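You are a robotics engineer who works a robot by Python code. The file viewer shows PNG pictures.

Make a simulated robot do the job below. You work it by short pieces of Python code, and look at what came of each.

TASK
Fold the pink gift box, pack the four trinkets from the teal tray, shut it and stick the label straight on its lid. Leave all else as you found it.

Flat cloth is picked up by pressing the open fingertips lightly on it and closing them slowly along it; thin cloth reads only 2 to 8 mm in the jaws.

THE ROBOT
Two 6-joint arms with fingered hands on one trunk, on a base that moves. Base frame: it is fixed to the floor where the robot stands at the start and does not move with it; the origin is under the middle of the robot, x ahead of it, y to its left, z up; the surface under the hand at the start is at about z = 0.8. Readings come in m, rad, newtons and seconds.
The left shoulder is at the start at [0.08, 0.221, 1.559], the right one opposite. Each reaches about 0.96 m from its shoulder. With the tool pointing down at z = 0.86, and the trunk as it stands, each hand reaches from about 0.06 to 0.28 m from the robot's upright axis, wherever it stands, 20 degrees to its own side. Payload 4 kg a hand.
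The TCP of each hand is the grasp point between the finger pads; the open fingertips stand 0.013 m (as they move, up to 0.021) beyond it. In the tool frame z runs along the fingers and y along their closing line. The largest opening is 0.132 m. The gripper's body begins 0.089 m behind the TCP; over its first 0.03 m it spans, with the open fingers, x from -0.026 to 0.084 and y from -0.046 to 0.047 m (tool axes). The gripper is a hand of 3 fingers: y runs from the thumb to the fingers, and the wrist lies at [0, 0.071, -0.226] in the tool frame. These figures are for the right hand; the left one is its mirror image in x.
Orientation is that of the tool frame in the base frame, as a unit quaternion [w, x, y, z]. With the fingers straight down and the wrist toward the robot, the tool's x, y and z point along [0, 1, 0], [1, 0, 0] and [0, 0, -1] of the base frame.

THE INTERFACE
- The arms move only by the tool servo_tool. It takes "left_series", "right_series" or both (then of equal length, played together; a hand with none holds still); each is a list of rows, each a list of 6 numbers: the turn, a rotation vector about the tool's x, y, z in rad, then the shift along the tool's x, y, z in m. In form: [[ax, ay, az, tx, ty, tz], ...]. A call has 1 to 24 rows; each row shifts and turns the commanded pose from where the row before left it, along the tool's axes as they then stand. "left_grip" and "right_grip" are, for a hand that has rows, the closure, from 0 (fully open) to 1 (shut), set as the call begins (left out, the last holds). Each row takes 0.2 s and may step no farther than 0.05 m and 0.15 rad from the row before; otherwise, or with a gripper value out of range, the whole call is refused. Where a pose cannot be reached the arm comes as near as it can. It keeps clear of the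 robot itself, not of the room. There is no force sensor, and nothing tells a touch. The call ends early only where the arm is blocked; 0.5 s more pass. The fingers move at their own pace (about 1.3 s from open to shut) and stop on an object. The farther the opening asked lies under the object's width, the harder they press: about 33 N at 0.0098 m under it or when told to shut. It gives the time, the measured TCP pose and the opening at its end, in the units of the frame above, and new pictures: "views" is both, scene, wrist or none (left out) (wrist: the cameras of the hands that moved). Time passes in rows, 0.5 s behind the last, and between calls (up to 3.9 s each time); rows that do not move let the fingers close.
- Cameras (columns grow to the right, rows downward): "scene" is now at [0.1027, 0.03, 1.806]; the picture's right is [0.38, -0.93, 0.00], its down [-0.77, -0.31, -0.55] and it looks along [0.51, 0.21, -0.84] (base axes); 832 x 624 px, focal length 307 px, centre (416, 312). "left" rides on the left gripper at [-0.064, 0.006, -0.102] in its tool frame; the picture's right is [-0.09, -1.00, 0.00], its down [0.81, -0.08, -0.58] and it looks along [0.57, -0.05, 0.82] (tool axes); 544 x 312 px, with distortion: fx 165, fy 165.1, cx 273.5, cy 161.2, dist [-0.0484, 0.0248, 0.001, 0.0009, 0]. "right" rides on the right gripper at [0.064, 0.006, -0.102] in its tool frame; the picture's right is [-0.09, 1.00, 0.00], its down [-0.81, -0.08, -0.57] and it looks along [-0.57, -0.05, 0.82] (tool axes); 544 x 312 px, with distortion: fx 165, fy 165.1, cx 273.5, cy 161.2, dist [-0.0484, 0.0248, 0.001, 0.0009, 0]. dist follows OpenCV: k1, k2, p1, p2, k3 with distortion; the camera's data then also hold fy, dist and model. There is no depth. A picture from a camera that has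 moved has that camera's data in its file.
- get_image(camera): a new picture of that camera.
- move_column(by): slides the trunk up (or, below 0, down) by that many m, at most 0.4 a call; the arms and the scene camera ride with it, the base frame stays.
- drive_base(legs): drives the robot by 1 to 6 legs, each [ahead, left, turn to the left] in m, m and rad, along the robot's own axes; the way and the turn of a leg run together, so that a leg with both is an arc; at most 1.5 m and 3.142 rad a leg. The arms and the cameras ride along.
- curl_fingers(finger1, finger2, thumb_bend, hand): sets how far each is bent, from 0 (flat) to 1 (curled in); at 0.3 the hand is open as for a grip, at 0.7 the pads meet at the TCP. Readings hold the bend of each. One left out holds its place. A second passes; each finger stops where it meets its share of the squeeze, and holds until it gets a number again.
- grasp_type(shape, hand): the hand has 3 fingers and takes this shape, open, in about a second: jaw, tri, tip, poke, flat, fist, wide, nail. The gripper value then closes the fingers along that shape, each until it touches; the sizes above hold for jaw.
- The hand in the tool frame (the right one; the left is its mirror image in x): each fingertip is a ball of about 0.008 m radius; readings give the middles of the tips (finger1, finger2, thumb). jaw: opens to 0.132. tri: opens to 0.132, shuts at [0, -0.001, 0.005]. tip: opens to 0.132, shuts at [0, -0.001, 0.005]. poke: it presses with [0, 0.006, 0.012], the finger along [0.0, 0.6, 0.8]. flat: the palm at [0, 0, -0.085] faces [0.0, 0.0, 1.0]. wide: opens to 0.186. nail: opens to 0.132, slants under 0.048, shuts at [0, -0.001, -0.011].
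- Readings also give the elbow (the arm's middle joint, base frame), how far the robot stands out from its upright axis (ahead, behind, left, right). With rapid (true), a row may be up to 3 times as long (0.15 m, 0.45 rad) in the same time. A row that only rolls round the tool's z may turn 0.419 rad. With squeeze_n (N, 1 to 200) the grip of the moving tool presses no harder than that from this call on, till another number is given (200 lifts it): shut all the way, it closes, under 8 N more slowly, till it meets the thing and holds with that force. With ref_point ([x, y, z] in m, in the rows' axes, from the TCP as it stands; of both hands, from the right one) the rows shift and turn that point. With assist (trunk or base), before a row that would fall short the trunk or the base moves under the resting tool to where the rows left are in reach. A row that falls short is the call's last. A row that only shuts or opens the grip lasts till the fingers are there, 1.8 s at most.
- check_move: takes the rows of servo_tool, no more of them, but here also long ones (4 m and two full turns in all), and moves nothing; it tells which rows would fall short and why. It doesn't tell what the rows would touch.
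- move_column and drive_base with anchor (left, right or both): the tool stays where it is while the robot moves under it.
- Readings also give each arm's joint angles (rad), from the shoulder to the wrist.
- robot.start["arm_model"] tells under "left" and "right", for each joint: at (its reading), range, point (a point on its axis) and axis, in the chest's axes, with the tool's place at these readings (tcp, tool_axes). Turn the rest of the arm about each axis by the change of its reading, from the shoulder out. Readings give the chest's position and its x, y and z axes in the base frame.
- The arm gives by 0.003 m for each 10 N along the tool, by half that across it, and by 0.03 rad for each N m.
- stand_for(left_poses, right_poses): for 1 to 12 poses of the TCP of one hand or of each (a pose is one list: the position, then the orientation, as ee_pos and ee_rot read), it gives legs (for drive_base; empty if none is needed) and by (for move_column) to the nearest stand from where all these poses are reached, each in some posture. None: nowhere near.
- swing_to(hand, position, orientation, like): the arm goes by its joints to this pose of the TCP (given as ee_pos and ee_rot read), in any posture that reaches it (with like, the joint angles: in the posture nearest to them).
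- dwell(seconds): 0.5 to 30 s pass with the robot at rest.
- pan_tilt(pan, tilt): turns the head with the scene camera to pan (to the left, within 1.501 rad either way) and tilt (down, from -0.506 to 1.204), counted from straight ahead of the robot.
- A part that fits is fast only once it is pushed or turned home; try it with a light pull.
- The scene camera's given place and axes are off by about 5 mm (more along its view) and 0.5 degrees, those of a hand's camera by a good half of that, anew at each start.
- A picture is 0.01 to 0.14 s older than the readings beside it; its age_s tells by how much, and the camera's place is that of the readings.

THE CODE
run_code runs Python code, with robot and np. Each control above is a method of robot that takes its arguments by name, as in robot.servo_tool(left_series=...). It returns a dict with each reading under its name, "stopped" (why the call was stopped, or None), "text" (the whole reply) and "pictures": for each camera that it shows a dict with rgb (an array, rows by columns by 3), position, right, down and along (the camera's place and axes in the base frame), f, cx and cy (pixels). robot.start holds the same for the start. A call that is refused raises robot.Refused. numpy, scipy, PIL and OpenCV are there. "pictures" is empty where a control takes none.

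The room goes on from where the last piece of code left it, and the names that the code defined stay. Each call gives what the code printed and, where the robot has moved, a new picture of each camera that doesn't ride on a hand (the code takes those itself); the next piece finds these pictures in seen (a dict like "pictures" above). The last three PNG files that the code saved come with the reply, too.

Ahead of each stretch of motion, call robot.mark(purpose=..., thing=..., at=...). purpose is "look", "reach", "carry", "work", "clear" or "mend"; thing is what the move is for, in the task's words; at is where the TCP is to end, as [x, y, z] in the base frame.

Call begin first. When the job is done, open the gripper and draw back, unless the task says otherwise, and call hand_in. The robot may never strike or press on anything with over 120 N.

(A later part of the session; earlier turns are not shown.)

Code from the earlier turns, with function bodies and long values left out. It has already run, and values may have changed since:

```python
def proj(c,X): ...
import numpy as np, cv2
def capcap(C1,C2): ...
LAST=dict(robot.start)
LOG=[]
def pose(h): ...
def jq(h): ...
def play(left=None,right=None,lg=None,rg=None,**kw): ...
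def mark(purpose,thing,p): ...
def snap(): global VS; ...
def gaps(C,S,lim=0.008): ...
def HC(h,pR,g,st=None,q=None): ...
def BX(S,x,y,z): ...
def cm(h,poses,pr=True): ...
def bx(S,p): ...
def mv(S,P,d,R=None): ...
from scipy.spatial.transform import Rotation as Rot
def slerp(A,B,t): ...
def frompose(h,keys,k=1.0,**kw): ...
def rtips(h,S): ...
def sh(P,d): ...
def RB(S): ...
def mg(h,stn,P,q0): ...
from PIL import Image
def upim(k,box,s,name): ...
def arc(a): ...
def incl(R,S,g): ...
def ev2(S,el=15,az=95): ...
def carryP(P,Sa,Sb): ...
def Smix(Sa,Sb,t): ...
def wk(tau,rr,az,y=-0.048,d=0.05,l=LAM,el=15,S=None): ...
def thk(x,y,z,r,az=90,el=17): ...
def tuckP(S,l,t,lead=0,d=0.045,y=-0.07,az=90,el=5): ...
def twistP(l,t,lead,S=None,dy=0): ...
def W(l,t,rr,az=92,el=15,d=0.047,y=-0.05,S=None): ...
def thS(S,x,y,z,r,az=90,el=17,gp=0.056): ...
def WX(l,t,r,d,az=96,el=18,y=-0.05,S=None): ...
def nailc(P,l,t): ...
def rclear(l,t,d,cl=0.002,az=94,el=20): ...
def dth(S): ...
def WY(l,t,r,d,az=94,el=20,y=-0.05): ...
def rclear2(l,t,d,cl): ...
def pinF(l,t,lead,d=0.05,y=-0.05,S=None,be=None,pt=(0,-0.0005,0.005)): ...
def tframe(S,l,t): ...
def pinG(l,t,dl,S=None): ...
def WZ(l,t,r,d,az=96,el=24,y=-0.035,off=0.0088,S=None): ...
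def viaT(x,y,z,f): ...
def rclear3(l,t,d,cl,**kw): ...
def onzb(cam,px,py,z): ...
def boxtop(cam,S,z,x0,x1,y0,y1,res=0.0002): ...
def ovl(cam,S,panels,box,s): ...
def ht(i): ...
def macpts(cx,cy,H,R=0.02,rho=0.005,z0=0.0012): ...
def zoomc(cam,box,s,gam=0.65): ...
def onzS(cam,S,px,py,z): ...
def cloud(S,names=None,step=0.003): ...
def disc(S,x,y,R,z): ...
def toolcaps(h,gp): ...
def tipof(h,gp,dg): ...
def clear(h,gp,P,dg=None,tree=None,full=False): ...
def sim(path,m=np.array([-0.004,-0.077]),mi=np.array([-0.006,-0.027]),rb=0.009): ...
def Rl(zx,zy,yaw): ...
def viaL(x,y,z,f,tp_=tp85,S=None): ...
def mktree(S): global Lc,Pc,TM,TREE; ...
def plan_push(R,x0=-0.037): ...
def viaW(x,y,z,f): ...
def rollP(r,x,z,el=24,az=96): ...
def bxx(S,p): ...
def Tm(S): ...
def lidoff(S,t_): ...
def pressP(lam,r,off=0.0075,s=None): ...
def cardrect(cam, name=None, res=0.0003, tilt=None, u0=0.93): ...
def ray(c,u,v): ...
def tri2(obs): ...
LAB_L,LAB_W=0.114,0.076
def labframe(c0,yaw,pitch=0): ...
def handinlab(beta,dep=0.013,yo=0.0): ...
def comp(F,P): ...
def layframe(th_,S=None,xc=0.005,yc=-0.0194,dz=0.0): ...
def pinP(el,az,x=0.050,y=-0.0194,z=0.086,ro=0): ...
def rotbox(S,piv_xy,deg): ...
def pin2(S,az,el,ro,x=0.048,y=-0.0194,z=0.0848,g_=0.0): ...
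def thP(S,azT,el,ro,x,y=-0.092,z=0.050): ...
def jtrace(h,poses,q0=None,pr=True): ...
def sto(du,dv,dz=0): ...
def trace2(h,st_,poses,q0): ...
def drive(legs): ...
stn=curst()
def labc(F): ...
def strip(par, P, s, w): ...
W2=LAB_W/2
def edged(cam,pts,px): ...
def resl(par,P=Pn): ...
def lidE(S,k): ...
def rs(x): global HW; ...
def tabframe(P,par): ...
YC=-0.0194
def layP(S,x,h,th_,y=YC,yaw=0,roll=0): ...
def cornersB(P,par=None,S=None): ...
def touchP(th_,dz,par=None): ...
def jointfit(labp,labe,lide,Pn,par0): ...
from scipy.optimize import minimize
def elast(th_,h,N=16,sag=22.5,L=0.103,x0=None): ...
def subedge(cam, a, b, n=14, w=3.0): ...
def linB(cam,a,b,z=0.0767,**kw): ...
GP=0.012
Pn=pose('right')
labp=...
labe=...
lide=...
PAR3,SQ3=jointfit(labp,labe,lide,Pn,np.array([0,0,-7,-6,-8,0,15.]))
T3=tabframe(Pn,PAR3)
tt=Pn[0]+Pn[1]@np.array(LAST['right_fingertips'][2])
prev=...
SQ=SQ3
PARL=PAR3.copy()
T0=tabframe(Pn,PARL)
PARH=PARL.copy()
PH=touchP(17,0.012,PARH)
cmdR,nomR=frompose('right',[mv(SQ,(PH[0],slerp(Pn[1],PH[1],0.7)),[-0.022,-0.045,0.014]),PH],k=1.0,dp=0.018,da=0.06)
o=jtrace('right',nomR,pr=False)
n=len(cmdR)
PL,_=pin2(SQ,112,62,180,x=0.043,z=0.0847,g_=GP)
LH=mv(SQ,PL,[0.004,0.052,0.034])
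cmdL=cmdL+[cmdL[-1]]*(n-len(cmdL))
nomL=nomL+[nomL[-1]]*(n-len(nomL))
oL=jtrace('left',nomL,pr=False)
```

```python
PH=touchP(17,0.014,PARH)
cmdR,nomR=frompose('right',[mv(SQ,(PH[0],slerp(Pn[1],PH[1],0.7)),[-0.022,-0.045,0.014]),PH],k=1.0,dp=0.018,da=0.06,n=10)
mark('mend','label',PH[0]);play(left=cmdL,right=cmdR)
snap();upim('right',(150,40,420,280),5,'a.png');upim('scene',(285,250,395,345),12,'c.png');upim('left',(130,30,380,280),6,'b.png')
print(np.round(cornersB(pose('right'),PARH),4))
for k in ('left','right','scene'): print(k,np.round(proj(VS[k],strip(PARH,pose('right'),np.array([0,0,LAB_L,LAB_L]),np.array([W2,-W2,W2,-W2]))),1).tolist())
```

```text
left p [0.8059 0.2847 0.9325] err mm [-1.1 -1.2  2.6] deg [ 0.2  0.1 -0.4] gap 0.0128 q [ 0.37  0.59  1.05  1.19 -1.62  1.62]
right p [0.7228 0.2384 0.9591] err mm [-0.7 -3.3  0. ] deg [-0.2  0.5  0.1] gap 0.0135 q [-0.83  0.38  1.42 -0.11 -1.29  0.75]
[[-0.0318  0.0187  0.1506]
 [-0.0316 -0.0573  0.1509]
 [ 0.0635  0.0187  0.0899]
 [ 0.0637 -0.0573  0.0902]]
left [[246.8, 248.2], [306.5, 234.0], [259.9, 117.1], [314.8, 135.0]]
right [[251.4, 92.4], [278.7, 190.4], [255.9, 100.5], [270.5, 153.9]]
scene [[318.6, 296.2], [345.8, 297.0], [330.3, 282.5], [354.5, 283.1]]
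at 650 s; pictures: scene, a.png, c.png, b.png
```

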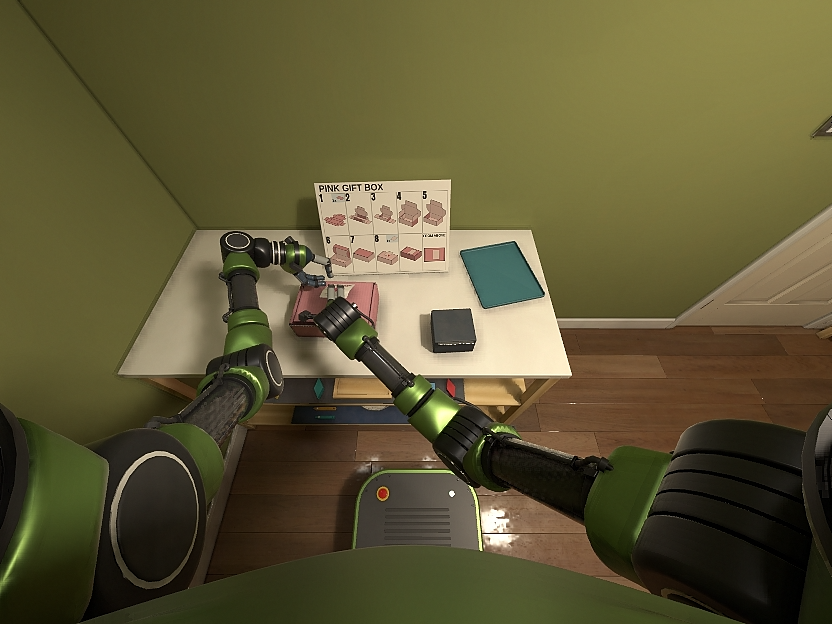

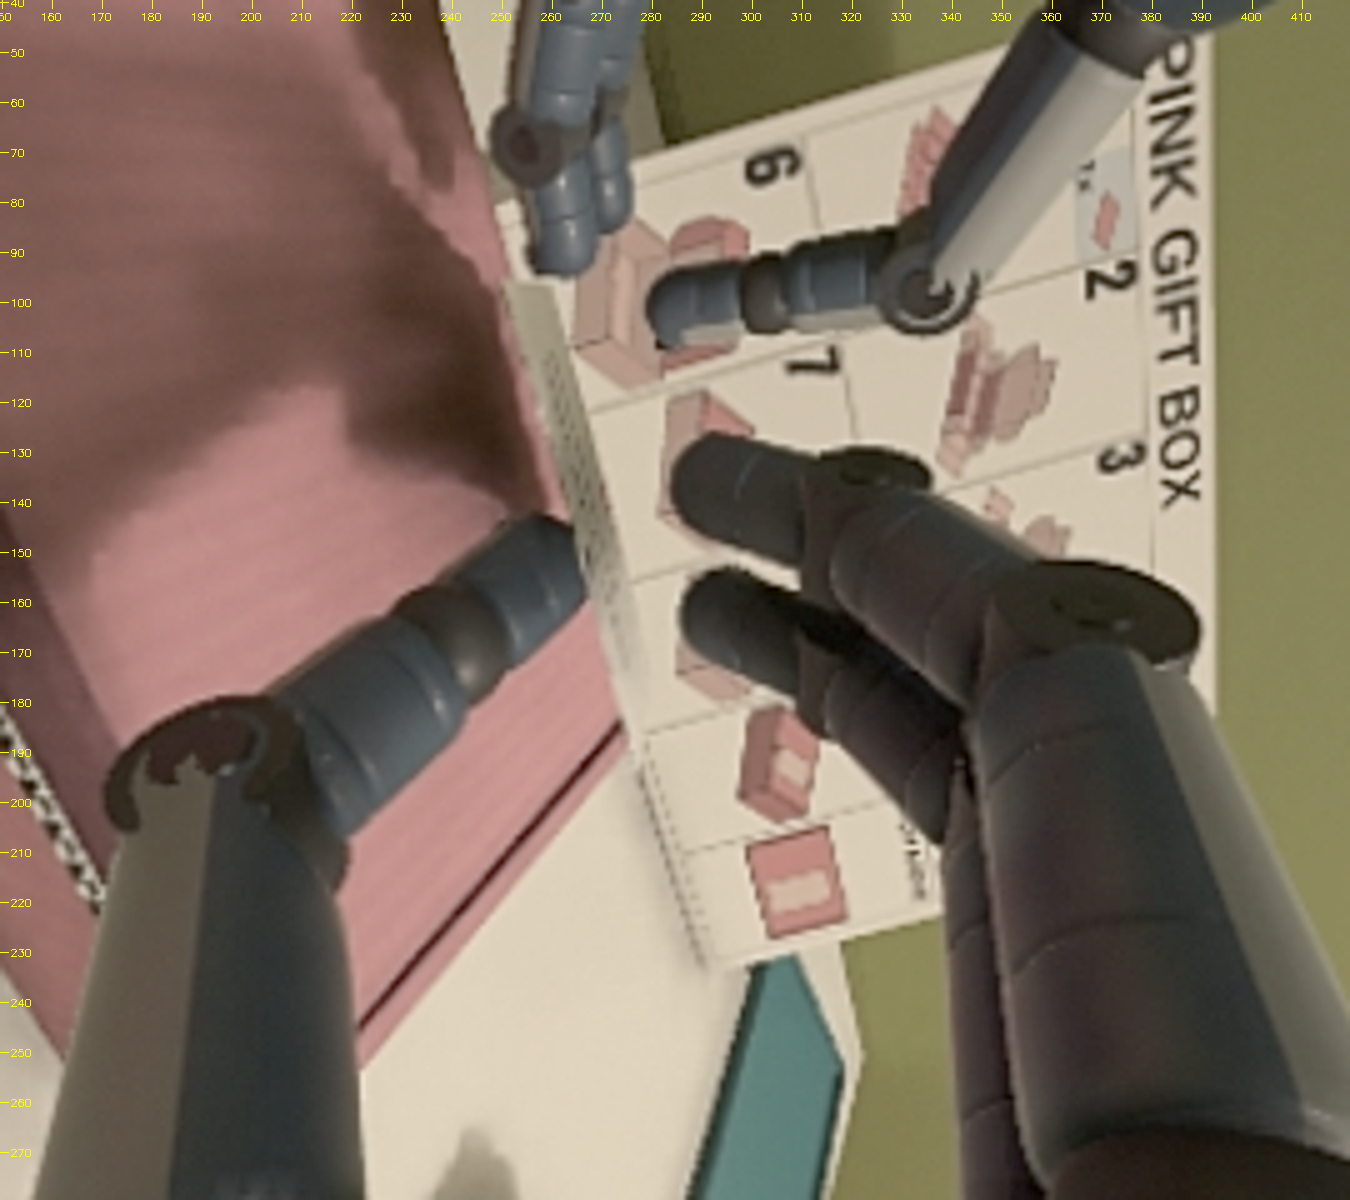

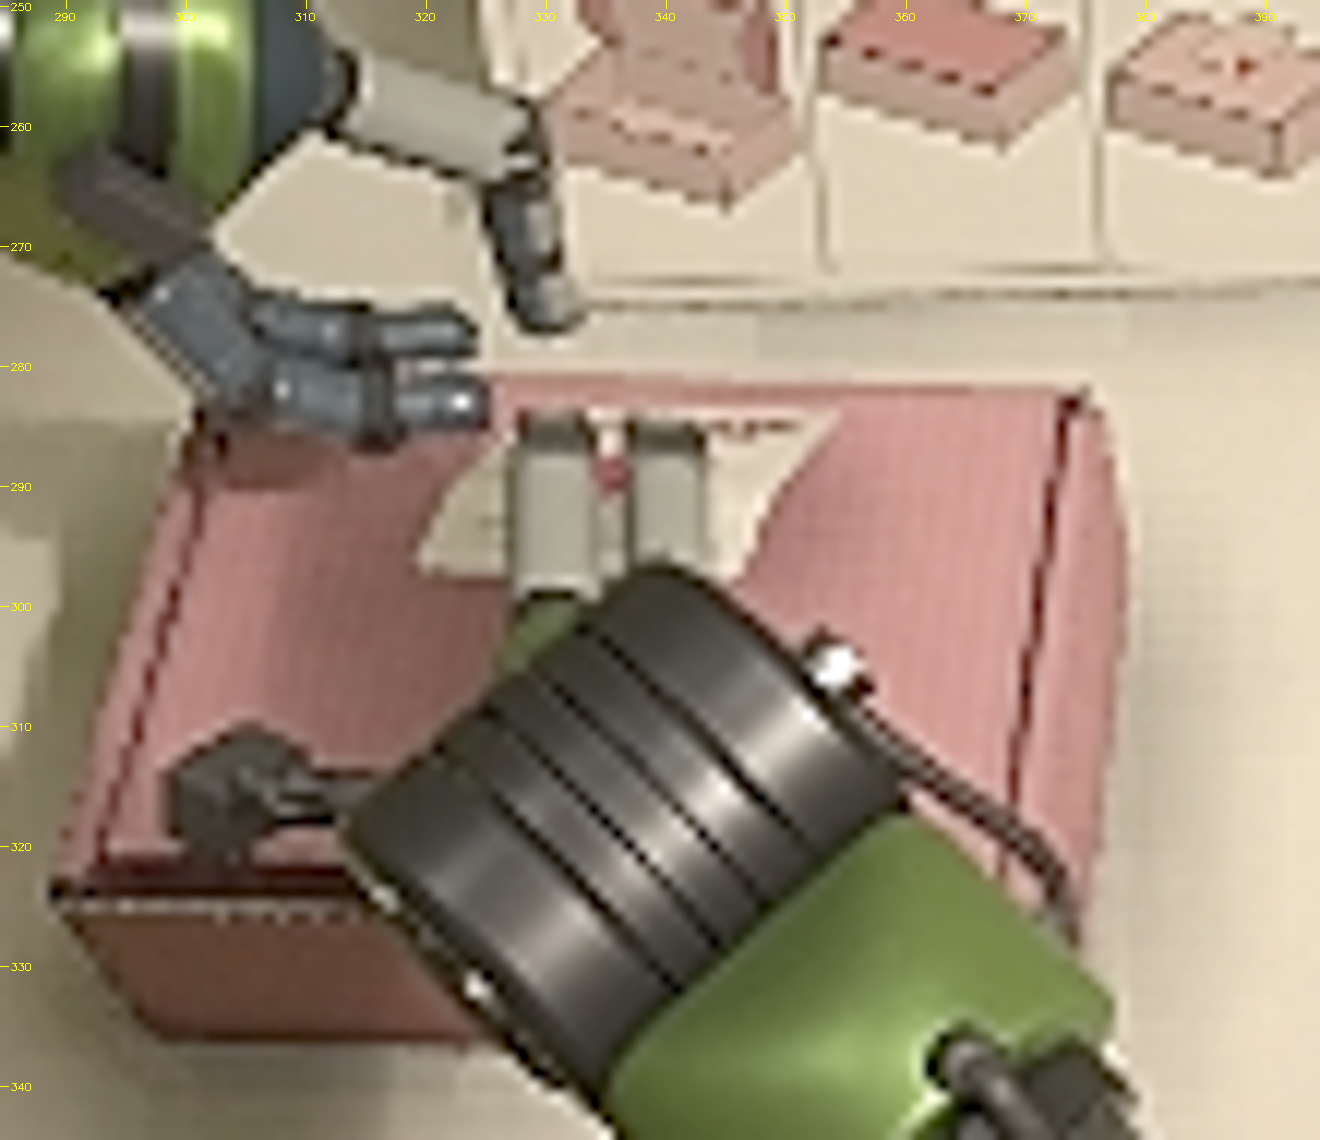

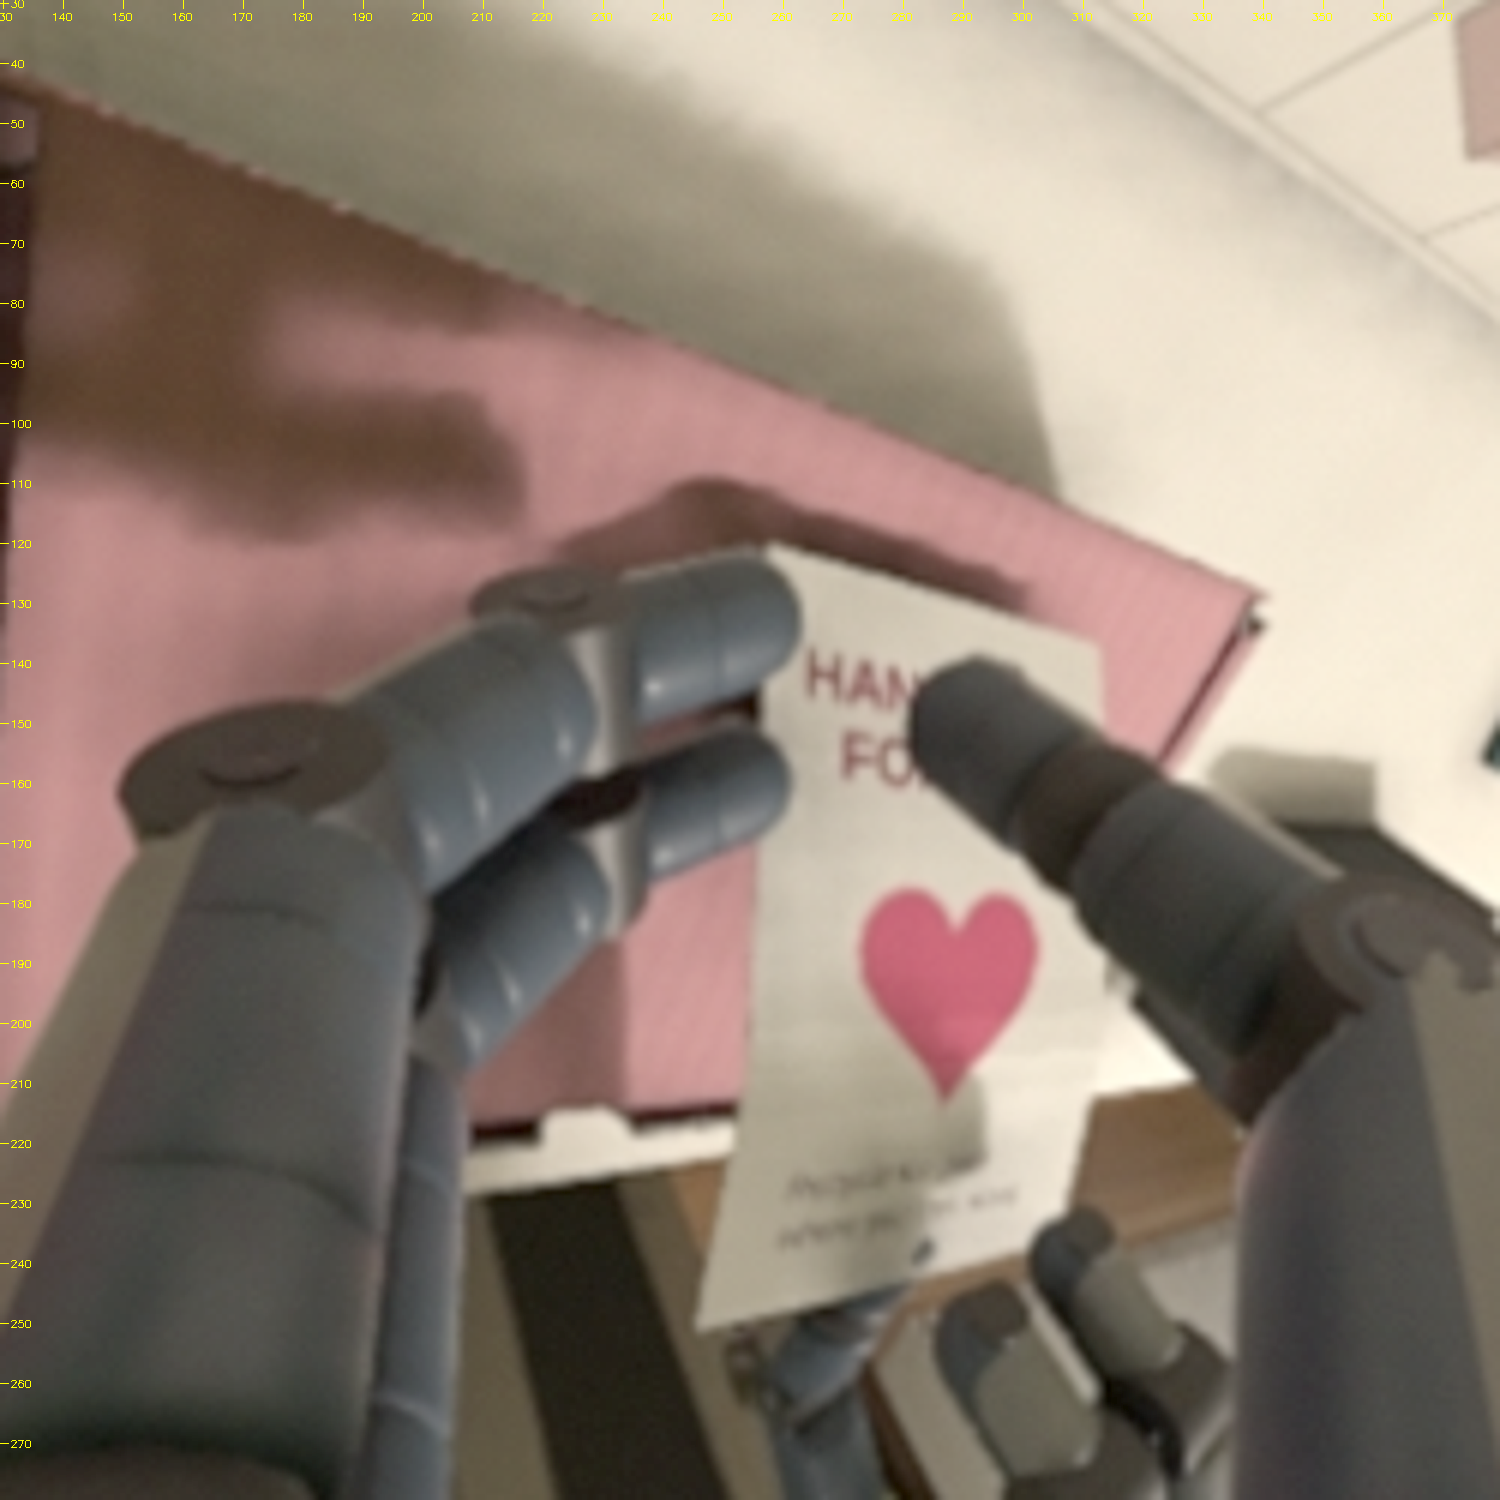

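```python
Pn=pose('right');CAMP={k:np.array(VS[k]['position']) for k in VS}
labp=[('right',0,W2,(250.3,95.3)),('right',0,-W2,(276.7,191.5)),('scene',0,W2,(318.8,297)),('scene',LAB_L,-W2,(354.8,283.4)),('left',LAB_L,W2,(257.7,119.7)),('left',LAB_L,-W2,(312.8,137)),('left',0,W2,(245.3,251.5))]
labe=[('left','L',(255.5,180)),('left','L',(253.2,210)),('left','R',(313.5,150)),('left','R',(314.3,198)),('left','R',(310,218)),('left','R',(307.3,230)),('left','F',(285,128.3)),('scene','R',(349,291)),('scene','L',(323,289.5)),('right','L',(259.5,96))]
lide=[('left','B',(140,46)),('left','B',(200,70)),('left','B',(260,94)),('left','B',(330,124)),('left','F',(210,216.5)),('left','F',(250,213.3)),('left','R',(336,132)),('left','R',(323,155)),('left','L',(135.3,60)),('left','L',(131,110)),
 ('scene','B',(328,280.8)),('scene','B',(370,281.8)),('scene','F',(297,320.7)),('scene','F',(314,321.3)),('scene','L',(301,292)),('scene','L',(294.5,317)),('scene','R',(372.3,286)),('scene','R',(369.5,307)),
 ('right','B',(238,42)),('right','B',(250,92)),('right','B',(261,140)),('right','B',(273,180)),('right','R',(272,185)),('right','R',(223,242)),('right','F',(153,147)),('right','F',(171,185))]
PAR4,SQ4=jointfit(labp,labe,lide,Pn,PARH)
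print(np.round(cornersB(Pn,PAR4,SQ4),4))
T3=tabframe(Pn,PAR4);tt=Pn[0]+Pn[1]@np.array(LAST['right_fingertips'][2]);print('thumb in tab frame',np.round(T3[1].T@(tt-T3[0]),4),np.round(bx(SQ4,T3[0]),4),np.round(Rot.from_matrix(RB(SQ4).T@T3[1]).as_euler('ZYX',degrees=True),2))
def elast2(th_,h,N=12,sag=21,L=0.103,s0=0.02,th0=17):
    Lf=L-s0;ds=Lf/N;G=6*np.radians(sag)/np.cos(np.radians(th0+0.7*sag))/Lf**3;t=np.radians(th_);x0_,h0=s0*np.cos(t),h-s0*np.sin(t)
    def shape(a): return x0_+np.cumsum(np.cos(a))*ds,h0-np.cumsum(np.sin(a))*ds
    def E(a):
        x,z=shape(a);d=np.diff(np.r_[t,a]);wt=np.r_[2,np.ones(N-1)];zm=(np.r_[h0,z[:-1]]+z)/2
        return (0.5*(wt*d**2).sum()/ds+G*zm.sum()*ds)*L
    r=minimize(E,np.full(N,t),constraints=[{'type':'ineq','fun':lambda a:shape(a)[1]*100}],method='SLSQP',options=dict(maxiter=300,ftol=1e-12))
    x,z=shape(r.x);return x,z,np.degrees(r.x)
for th_,h in ((17,0.07),(17,0.054),(19,0.046),(22,0.038),(26,0.031),(30,0.025),(33,0.021),(34,0.019)):
    x,z,a=elast2(th_,h,sag=24);print(th_,h,'x %.4f'%x[-1],'z',np.round(z[1::2]*1000,1),'tip slope %.1f'%a[-1])
```

```text
[  6.25   4.93  -5.83  -8.55 -10.08  10.02  22.85  -1.06  -5.41   0.11]
[[ 1.48 -0.74 -0.82  0.64  0.63 -0.33]
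 [ 0.09 -0.16 -1.    0.04 -0.01  0.11]
 [-0.92  1.63 -0.05  0.14  0.47  0.05]]
[-0.  -0.3 -0.3  0.3 -0.4 -0.3 -0.6  0.1 -0.   0.2  0.2 -0.1  0.2 -0.3 -0.2 -0.1  0.   0.9 -0.8 -0.3 -0.1  0.8  0.5 -0.4  0.6 -0.4 -1.  -0.5  0.5  0.9  0.5  0.2 -0.4 -0.  -0.1 -0.3 -0.1 -0.1  0.6 -0.2  1.   0.8 -1.
  0.2  1.8  0.5  0.2 -0.3 -0.1  0.2]
[[-0.0317  0.0235  0.1509]
 [-0.0316 -0.0525  0.1512]
 [ 0.0634  0.0234  0.0901]
 [ 0.0635 -0.0526  0.0904]]
thumb in tab frame [-0.0101 -0.004  -0.0096] [-0.0211 -0.0145  0.1478] [ 0.01 17.12 -0.23]
17 0.07 x 0.0869 z [58.8 51.8 43.6 35.  26.1 17.1] tip slope 40.4
17 0.054 x 0.0869 z [42.8 35.8 27.6 19.  10.1  1.1] tip slope 40.4
19 0.046 x 0.0918 z [34.2 27.8 21.  13.9  6.9  0. ] tip slope 29.9
22 0.038 x 0.0957 z [25.1 19.4 14.   8.9  4.3  0. ] tip slope 18.0
26 0.031 x 0.0974 z [16.4 11.3  7.2  4.   1.8  0. ] tip slope 7.0
30 0.025 x 0.0978 z [8.9 4.4 1.7 0.3 0.  0. ] tip slope -0.0
33 0.021 x 0.0980 z [4.2 1.1 0.1 0.  0.  0. ] tip slope -0.0
34 0.019 x 0.0982 z [2.2 0.2 0.  0.  0.  0. ] tip slope -0.0
at 650 s; pictures: none, as the robot has not moved
```

```python
L_,R_,S_=VS['left'],VS['right'],VS['scene']
print({k:round(float(SQ[k]),4) for k in ('u','v','yaw')},{k:round(float(SQ4[k]),4) for k in ('u','v','yaw')})
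for nm,cam in (('a',S_),('b',L_),('c',R_)):
    Image.fromarray(boxtop(cam,SQ,0.0765,-0.09,0.095,-0.135,0.135,res=0.00022)).save(nm+'.png')
```

```text
{'u': 0.7553, 'v': 0.2647, 'yaw': -2.746} {'u': 0.7543, 'v': 0.2593, 'yaw': -2.6311}
at 650 s; pictures: a.png, b.png, c.png
```

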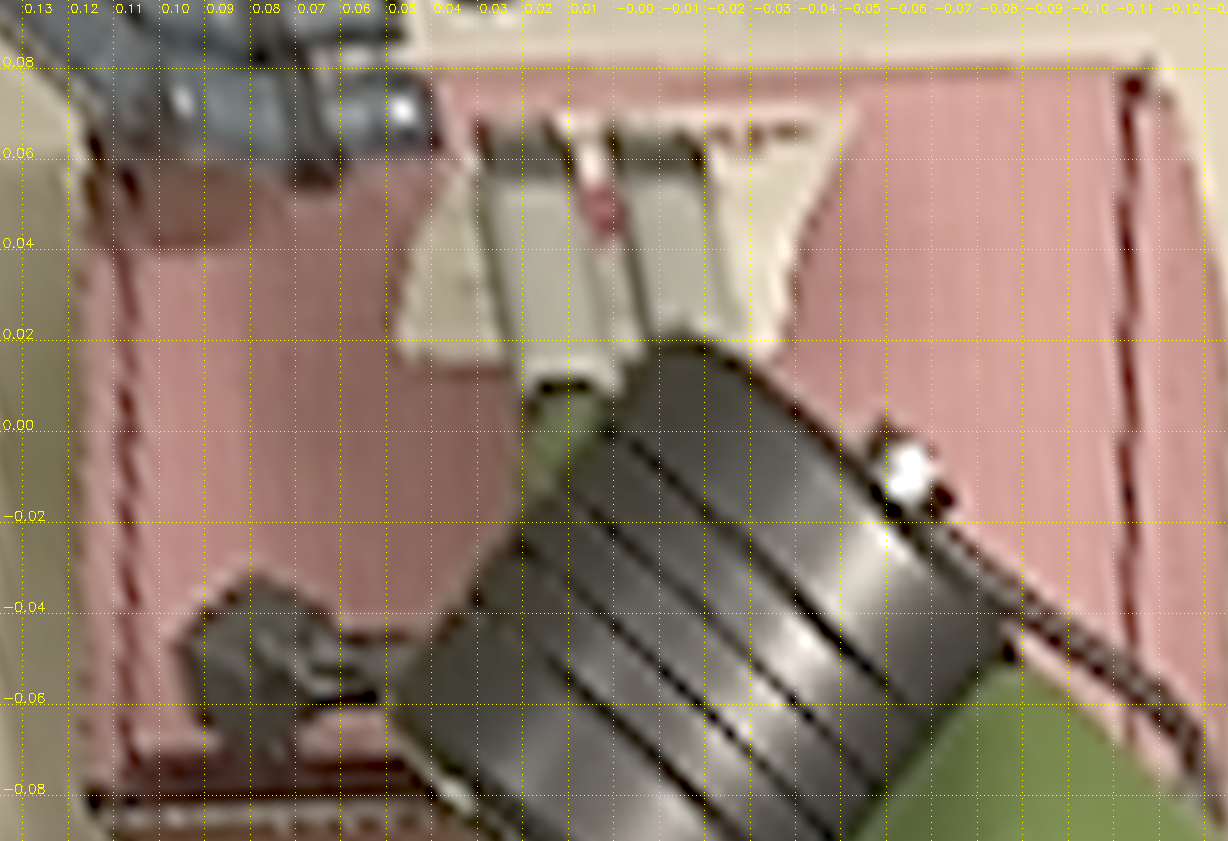

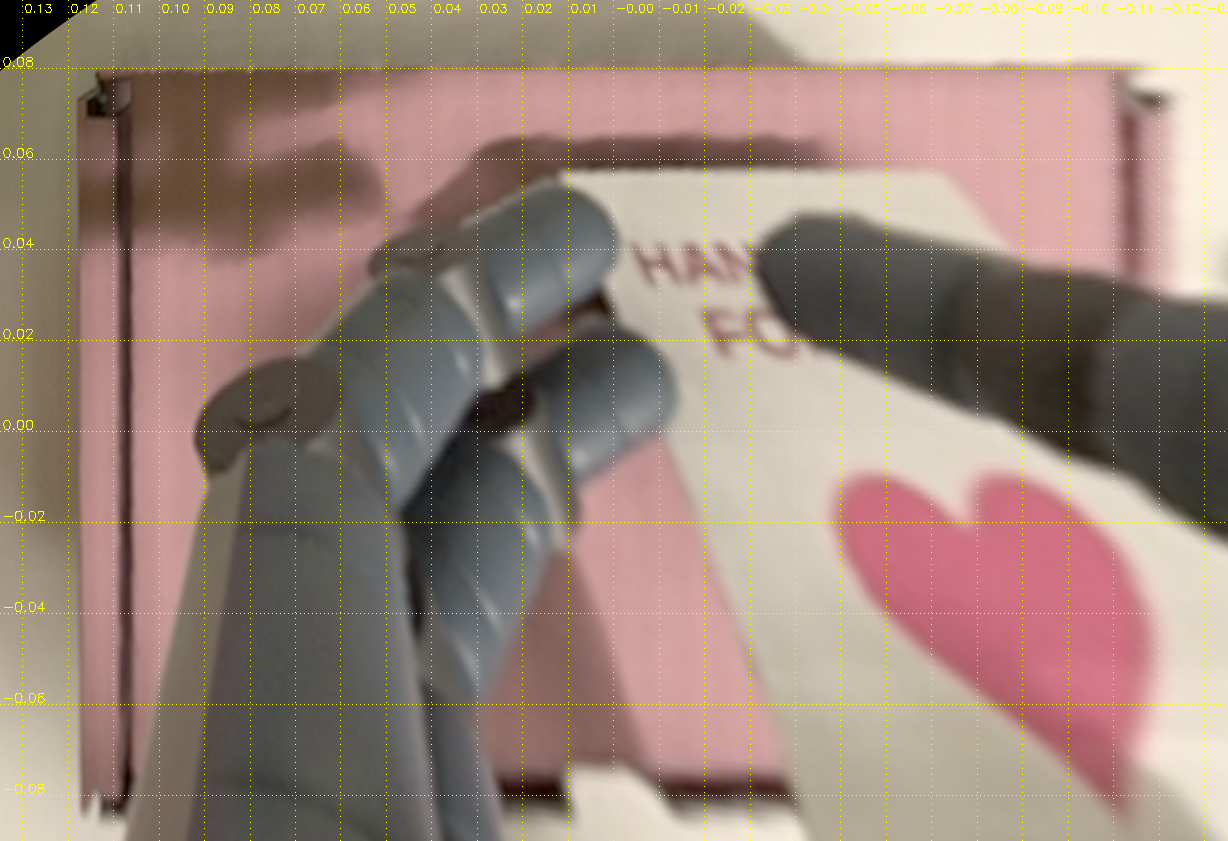

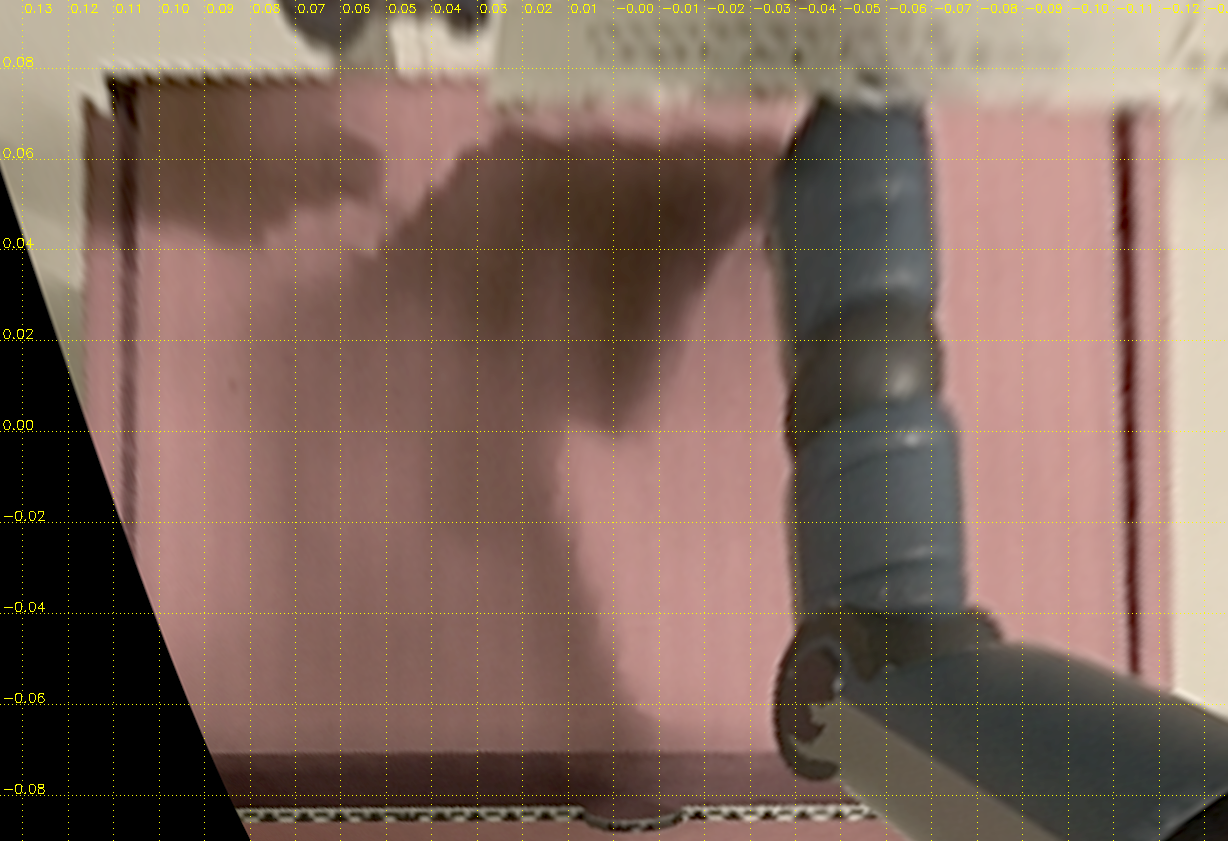

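```python
PARL=PAR4.copy();c0=BX(SQ,-0.002,-0.003,0);SQ=dict(SQ);SQ.update(u=c0[0],v=c0[1],yaw=-2.6)
T0=tabframe(Pn,PARL);HT0=(T0[1].T@(Pn[0]-T0[0]),T0[1].T@Pn[1]);print(np.round(cornersB(Pn),4))
keys=[layP(SQ,x,h,t,y=YC+dy,yaw=-0.3) for t,h,x,dy in ((17,0.0575,-0.0216,0),(19,0.047,-0.028,0.0003),(22,0.038,-0.0325,0.0005),(26,0.031,-0.0342,0.0006),(31,0.0235,-0.0348,0.0007))]
cmd,nom=frompose('right',keys,k=1.0,dp=0.0058,da=0.06)
o=jtrace('right',nom,pr=False);print(len(cmd),min(x[0] for x in o),np.round(o[-1][2],2))
C1=HC('right',nom[-1],0.013,q=o[-1][2]);print(gaps(C1,SQ,0.02),capcap(C1,HC('left',pose('left'),0.013,q=np.array(jq('left')))))
for x_ in (0.043,0.02,0.01,0.0):
    PL,nt=pin2(SQ,112,62,180,x=x_,g_=GP);m2,q2=mg('left',stn,PL,jq('left'));print(x_,round(m2,2),capcap(C1,HC('left',PL,GP,q=q2)))
if cm('right',cmd):
    mark('mend','label',nom[-1][0]);play(right=cmd)
    Pn=pose('right');T1=tabframe(Pn,PARL);print(np.round(bx(SQ,T1[0]),4),np.round(Rot.from_matrix(RB(SQ).T@T1[1]).as_euler('ZYX',degrees=True),2))
    snap();upim('right',(150,40,420,280),5,'a.png');upim('left',(130,30,380,280),6,'b.png');Image.fromarray(boxtop(VS['left'],SQ,0.0767,-0.09,0.095,-0.135,0.135,res=0.00022)).save('c.png')
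```

```text
[[-0.0305  0.021   0.1509]
 [-0.0304 -0.055   0.1512]
 [ 0.0646  0.0209  0.0901]
 [ 0.0647 -0.0551  0.0904]]
10 0.6146678032670969 [-0.79  0.43  1.31  0.08 -1.39  0.75]
{('th1', 'F'): np.float64(0.017944151111826068), ('th1', 'lid'): np.float64(0.013035786205591137), ('th1', 'T'): np.float64(0.015231379953859923), ('th2', 'F'): np.float64(0.01944415111182607), ('th2', 'lid'): np.float64(0.011767065419437017), ('th2', 'T'): np.float64(0.016348258808820966)} (np.float64(0.065), 'f12', 'f22')
0.043 0.49 (np.float64(0.039), 'f12', 'f21')
0.02 0.46 (np.float64(0.022), 'f12', 'f21')
0.01 0.45 (np.float64(0.016), 'f12', 'f21')
0.0 0.44 (np.float64(0.012), 'f12', 'f21')
   CM: every row is in reach
left p [0.8059 0.2849 0.9323] err mm [-1.1 -1.   2.4] deg [ 0.2  0.1 -0.4] gap 0.0128 q [ 0.37  0.59  1.05  1.19 -1.62  1.62]
right p [0.7109 0.2381 0.9128] err mm [-0.2 -2.5 -1.8] deg [ 0.   0.1 -0.1] gap 0.0136 q [-0.79  0.43  1.32  0.08 -1.4   0.76]
[-0.0343 -0.0179  0.0996] [-0.36 31.09  0.04]
at 653 s; pictures: scene, a.png, b.png, c.png
```

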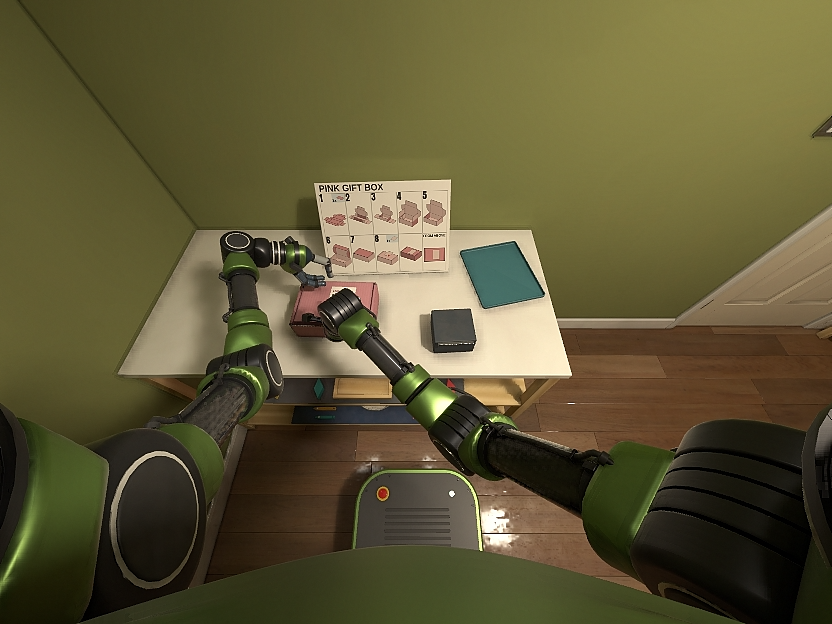

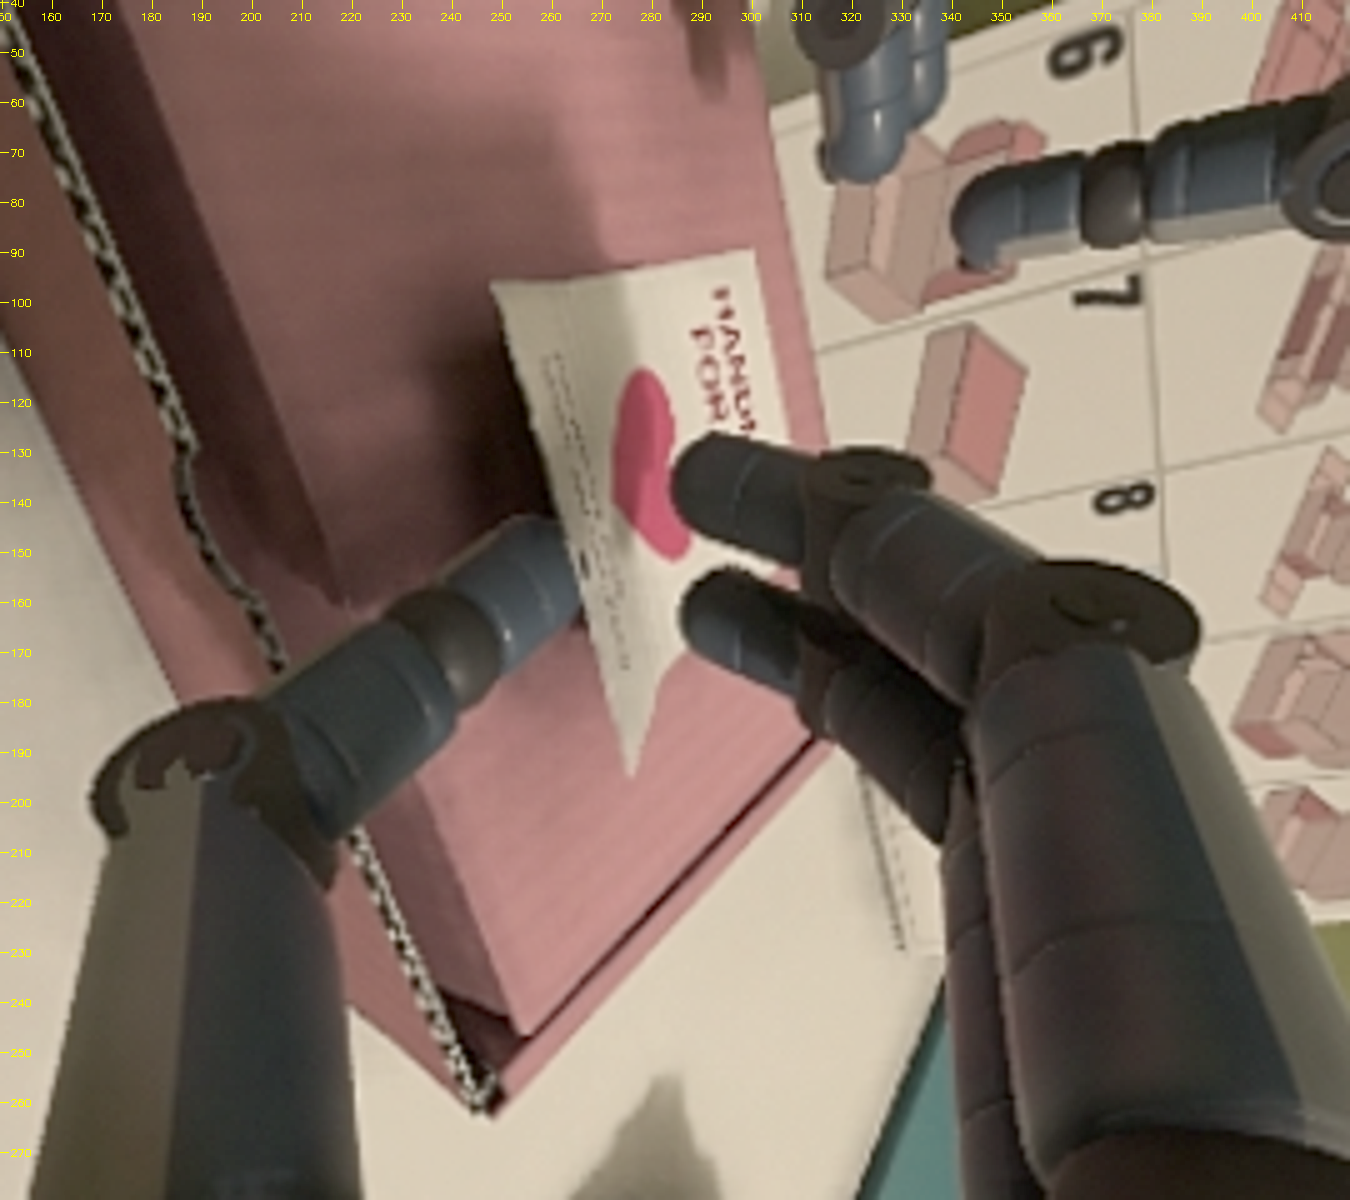

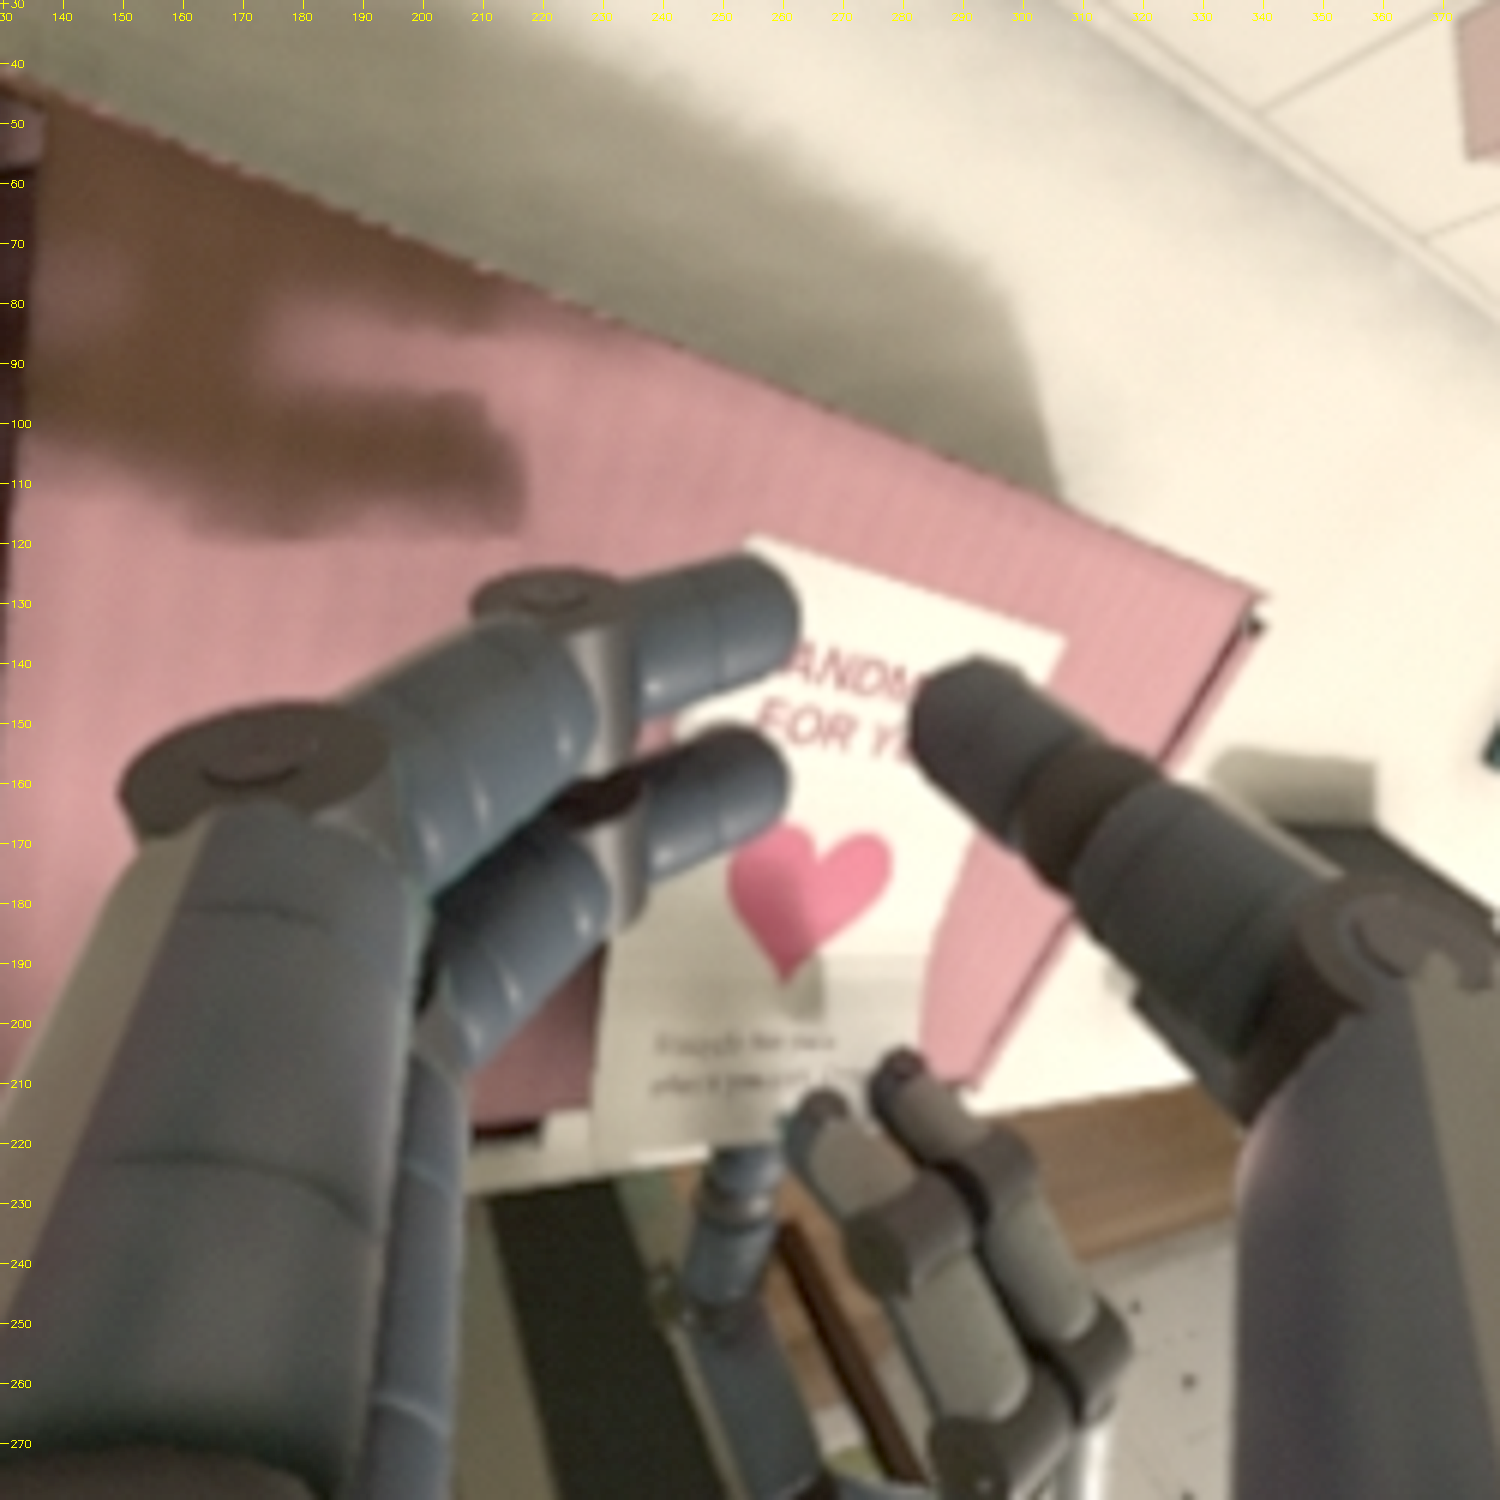

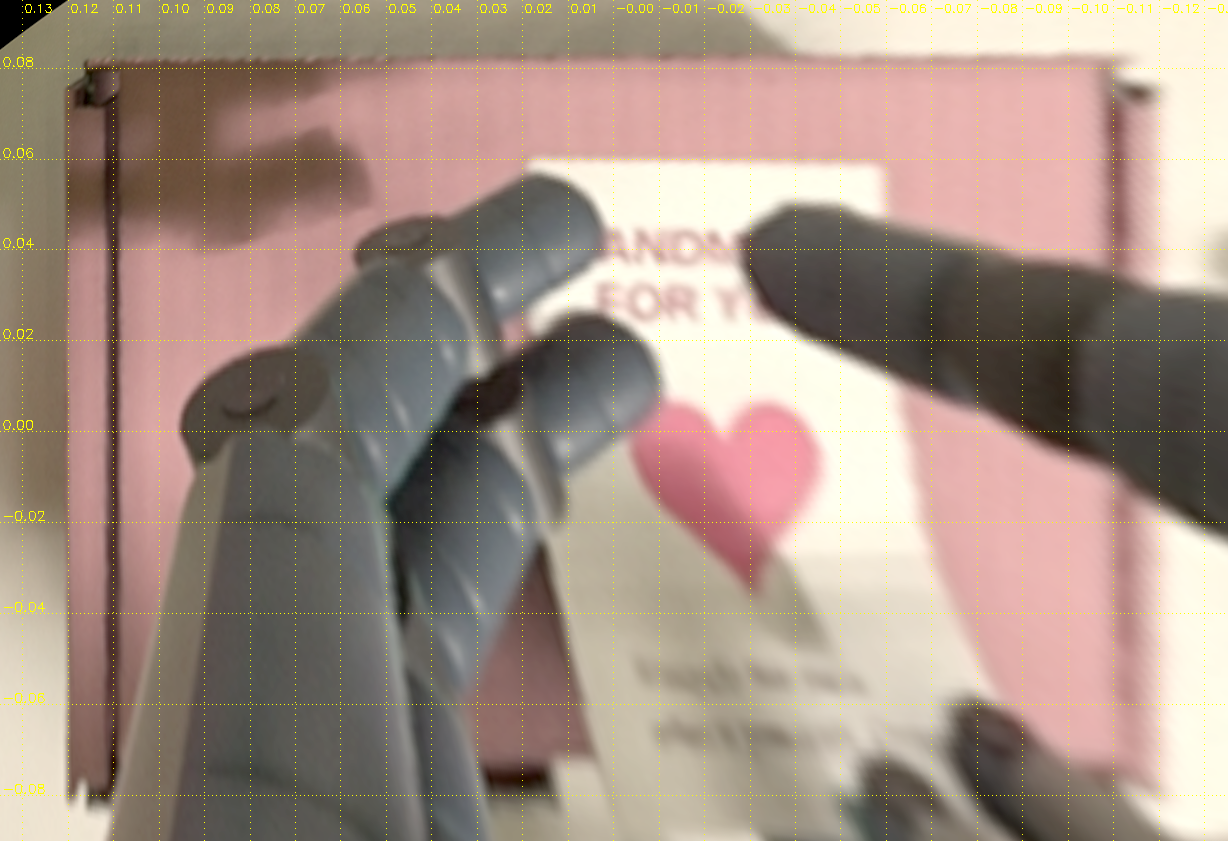

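```python
PL,_=pin2(SQ,112,62,180,x=0.027,y=-0.0205,z=0.0847,g_=0.0128)
cmdL,nomL=frompose('left',[mv(SQ,PL,[0.002,0.012,0.02]),sh(PL,[0,0,0.004])],k=1.15,dp=0.016)
e=cmdL[-1][0]-nomL[-1][0];cmdL+= [sh(PL,e+np.array([0,0,z_])) for z_ in (-0.0005,-0.0035,-0.0055)]
oL=jtrace('left',nomL,pr=False);C1=HC('right',pose('right'),0.013,q=np.array(jq('right')));print(len(cmdL),[float(capcap(C1,HC('left',b,0.013,q=y[2]))[0]) for b,y in zip(nomL,oL)],e)
if cm('left',cmdL):
    mark('mend','label',PL[0]);play(left=cmdL,squeeze_n=60)
    print(rtips('left',SQ),LAST['left_fingertips'])
    snap();upim('right',(150,40,420,280),5,'a.png');upim('left',(130,30,380,280),6,'b.png')
```

```text
9 [0.057, 0.046, 0.037, 0.028, 0.024, 0.023] [ 0.0012  0.0012 -0.0028]
   CM: every row is in reach
left p [0.7838 0.2319 0.8953] err mm [-0.1  0.4  4.7] deg [0.3 0.1 0.1] gap 0.0128 q [ 0.29  0.46  1.16  1.18 -1.54  1.64]
right p [0.7108 0.2376 0.9128] err mm [-0.3 -2.9 -1.8] deg [-0.   0.1 -0.3] gap 0.0116 q [-0.79  0.43  1.32  0.08 -1.4   0.76]
[array([ 0.0395, -0.0153,  0.0848]), array([ 0.0175, -0.0258,  0.0846]), array([ 0.0378, -0.0425,  0.097 ])] [[-0.0119, 0.0125, 0.0036], [0.0124, 0.0113, 0.0045], [-0.0001, -0.0149, 0.0042]]
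at 655 s; pictures: scene, a.png, b.png
```

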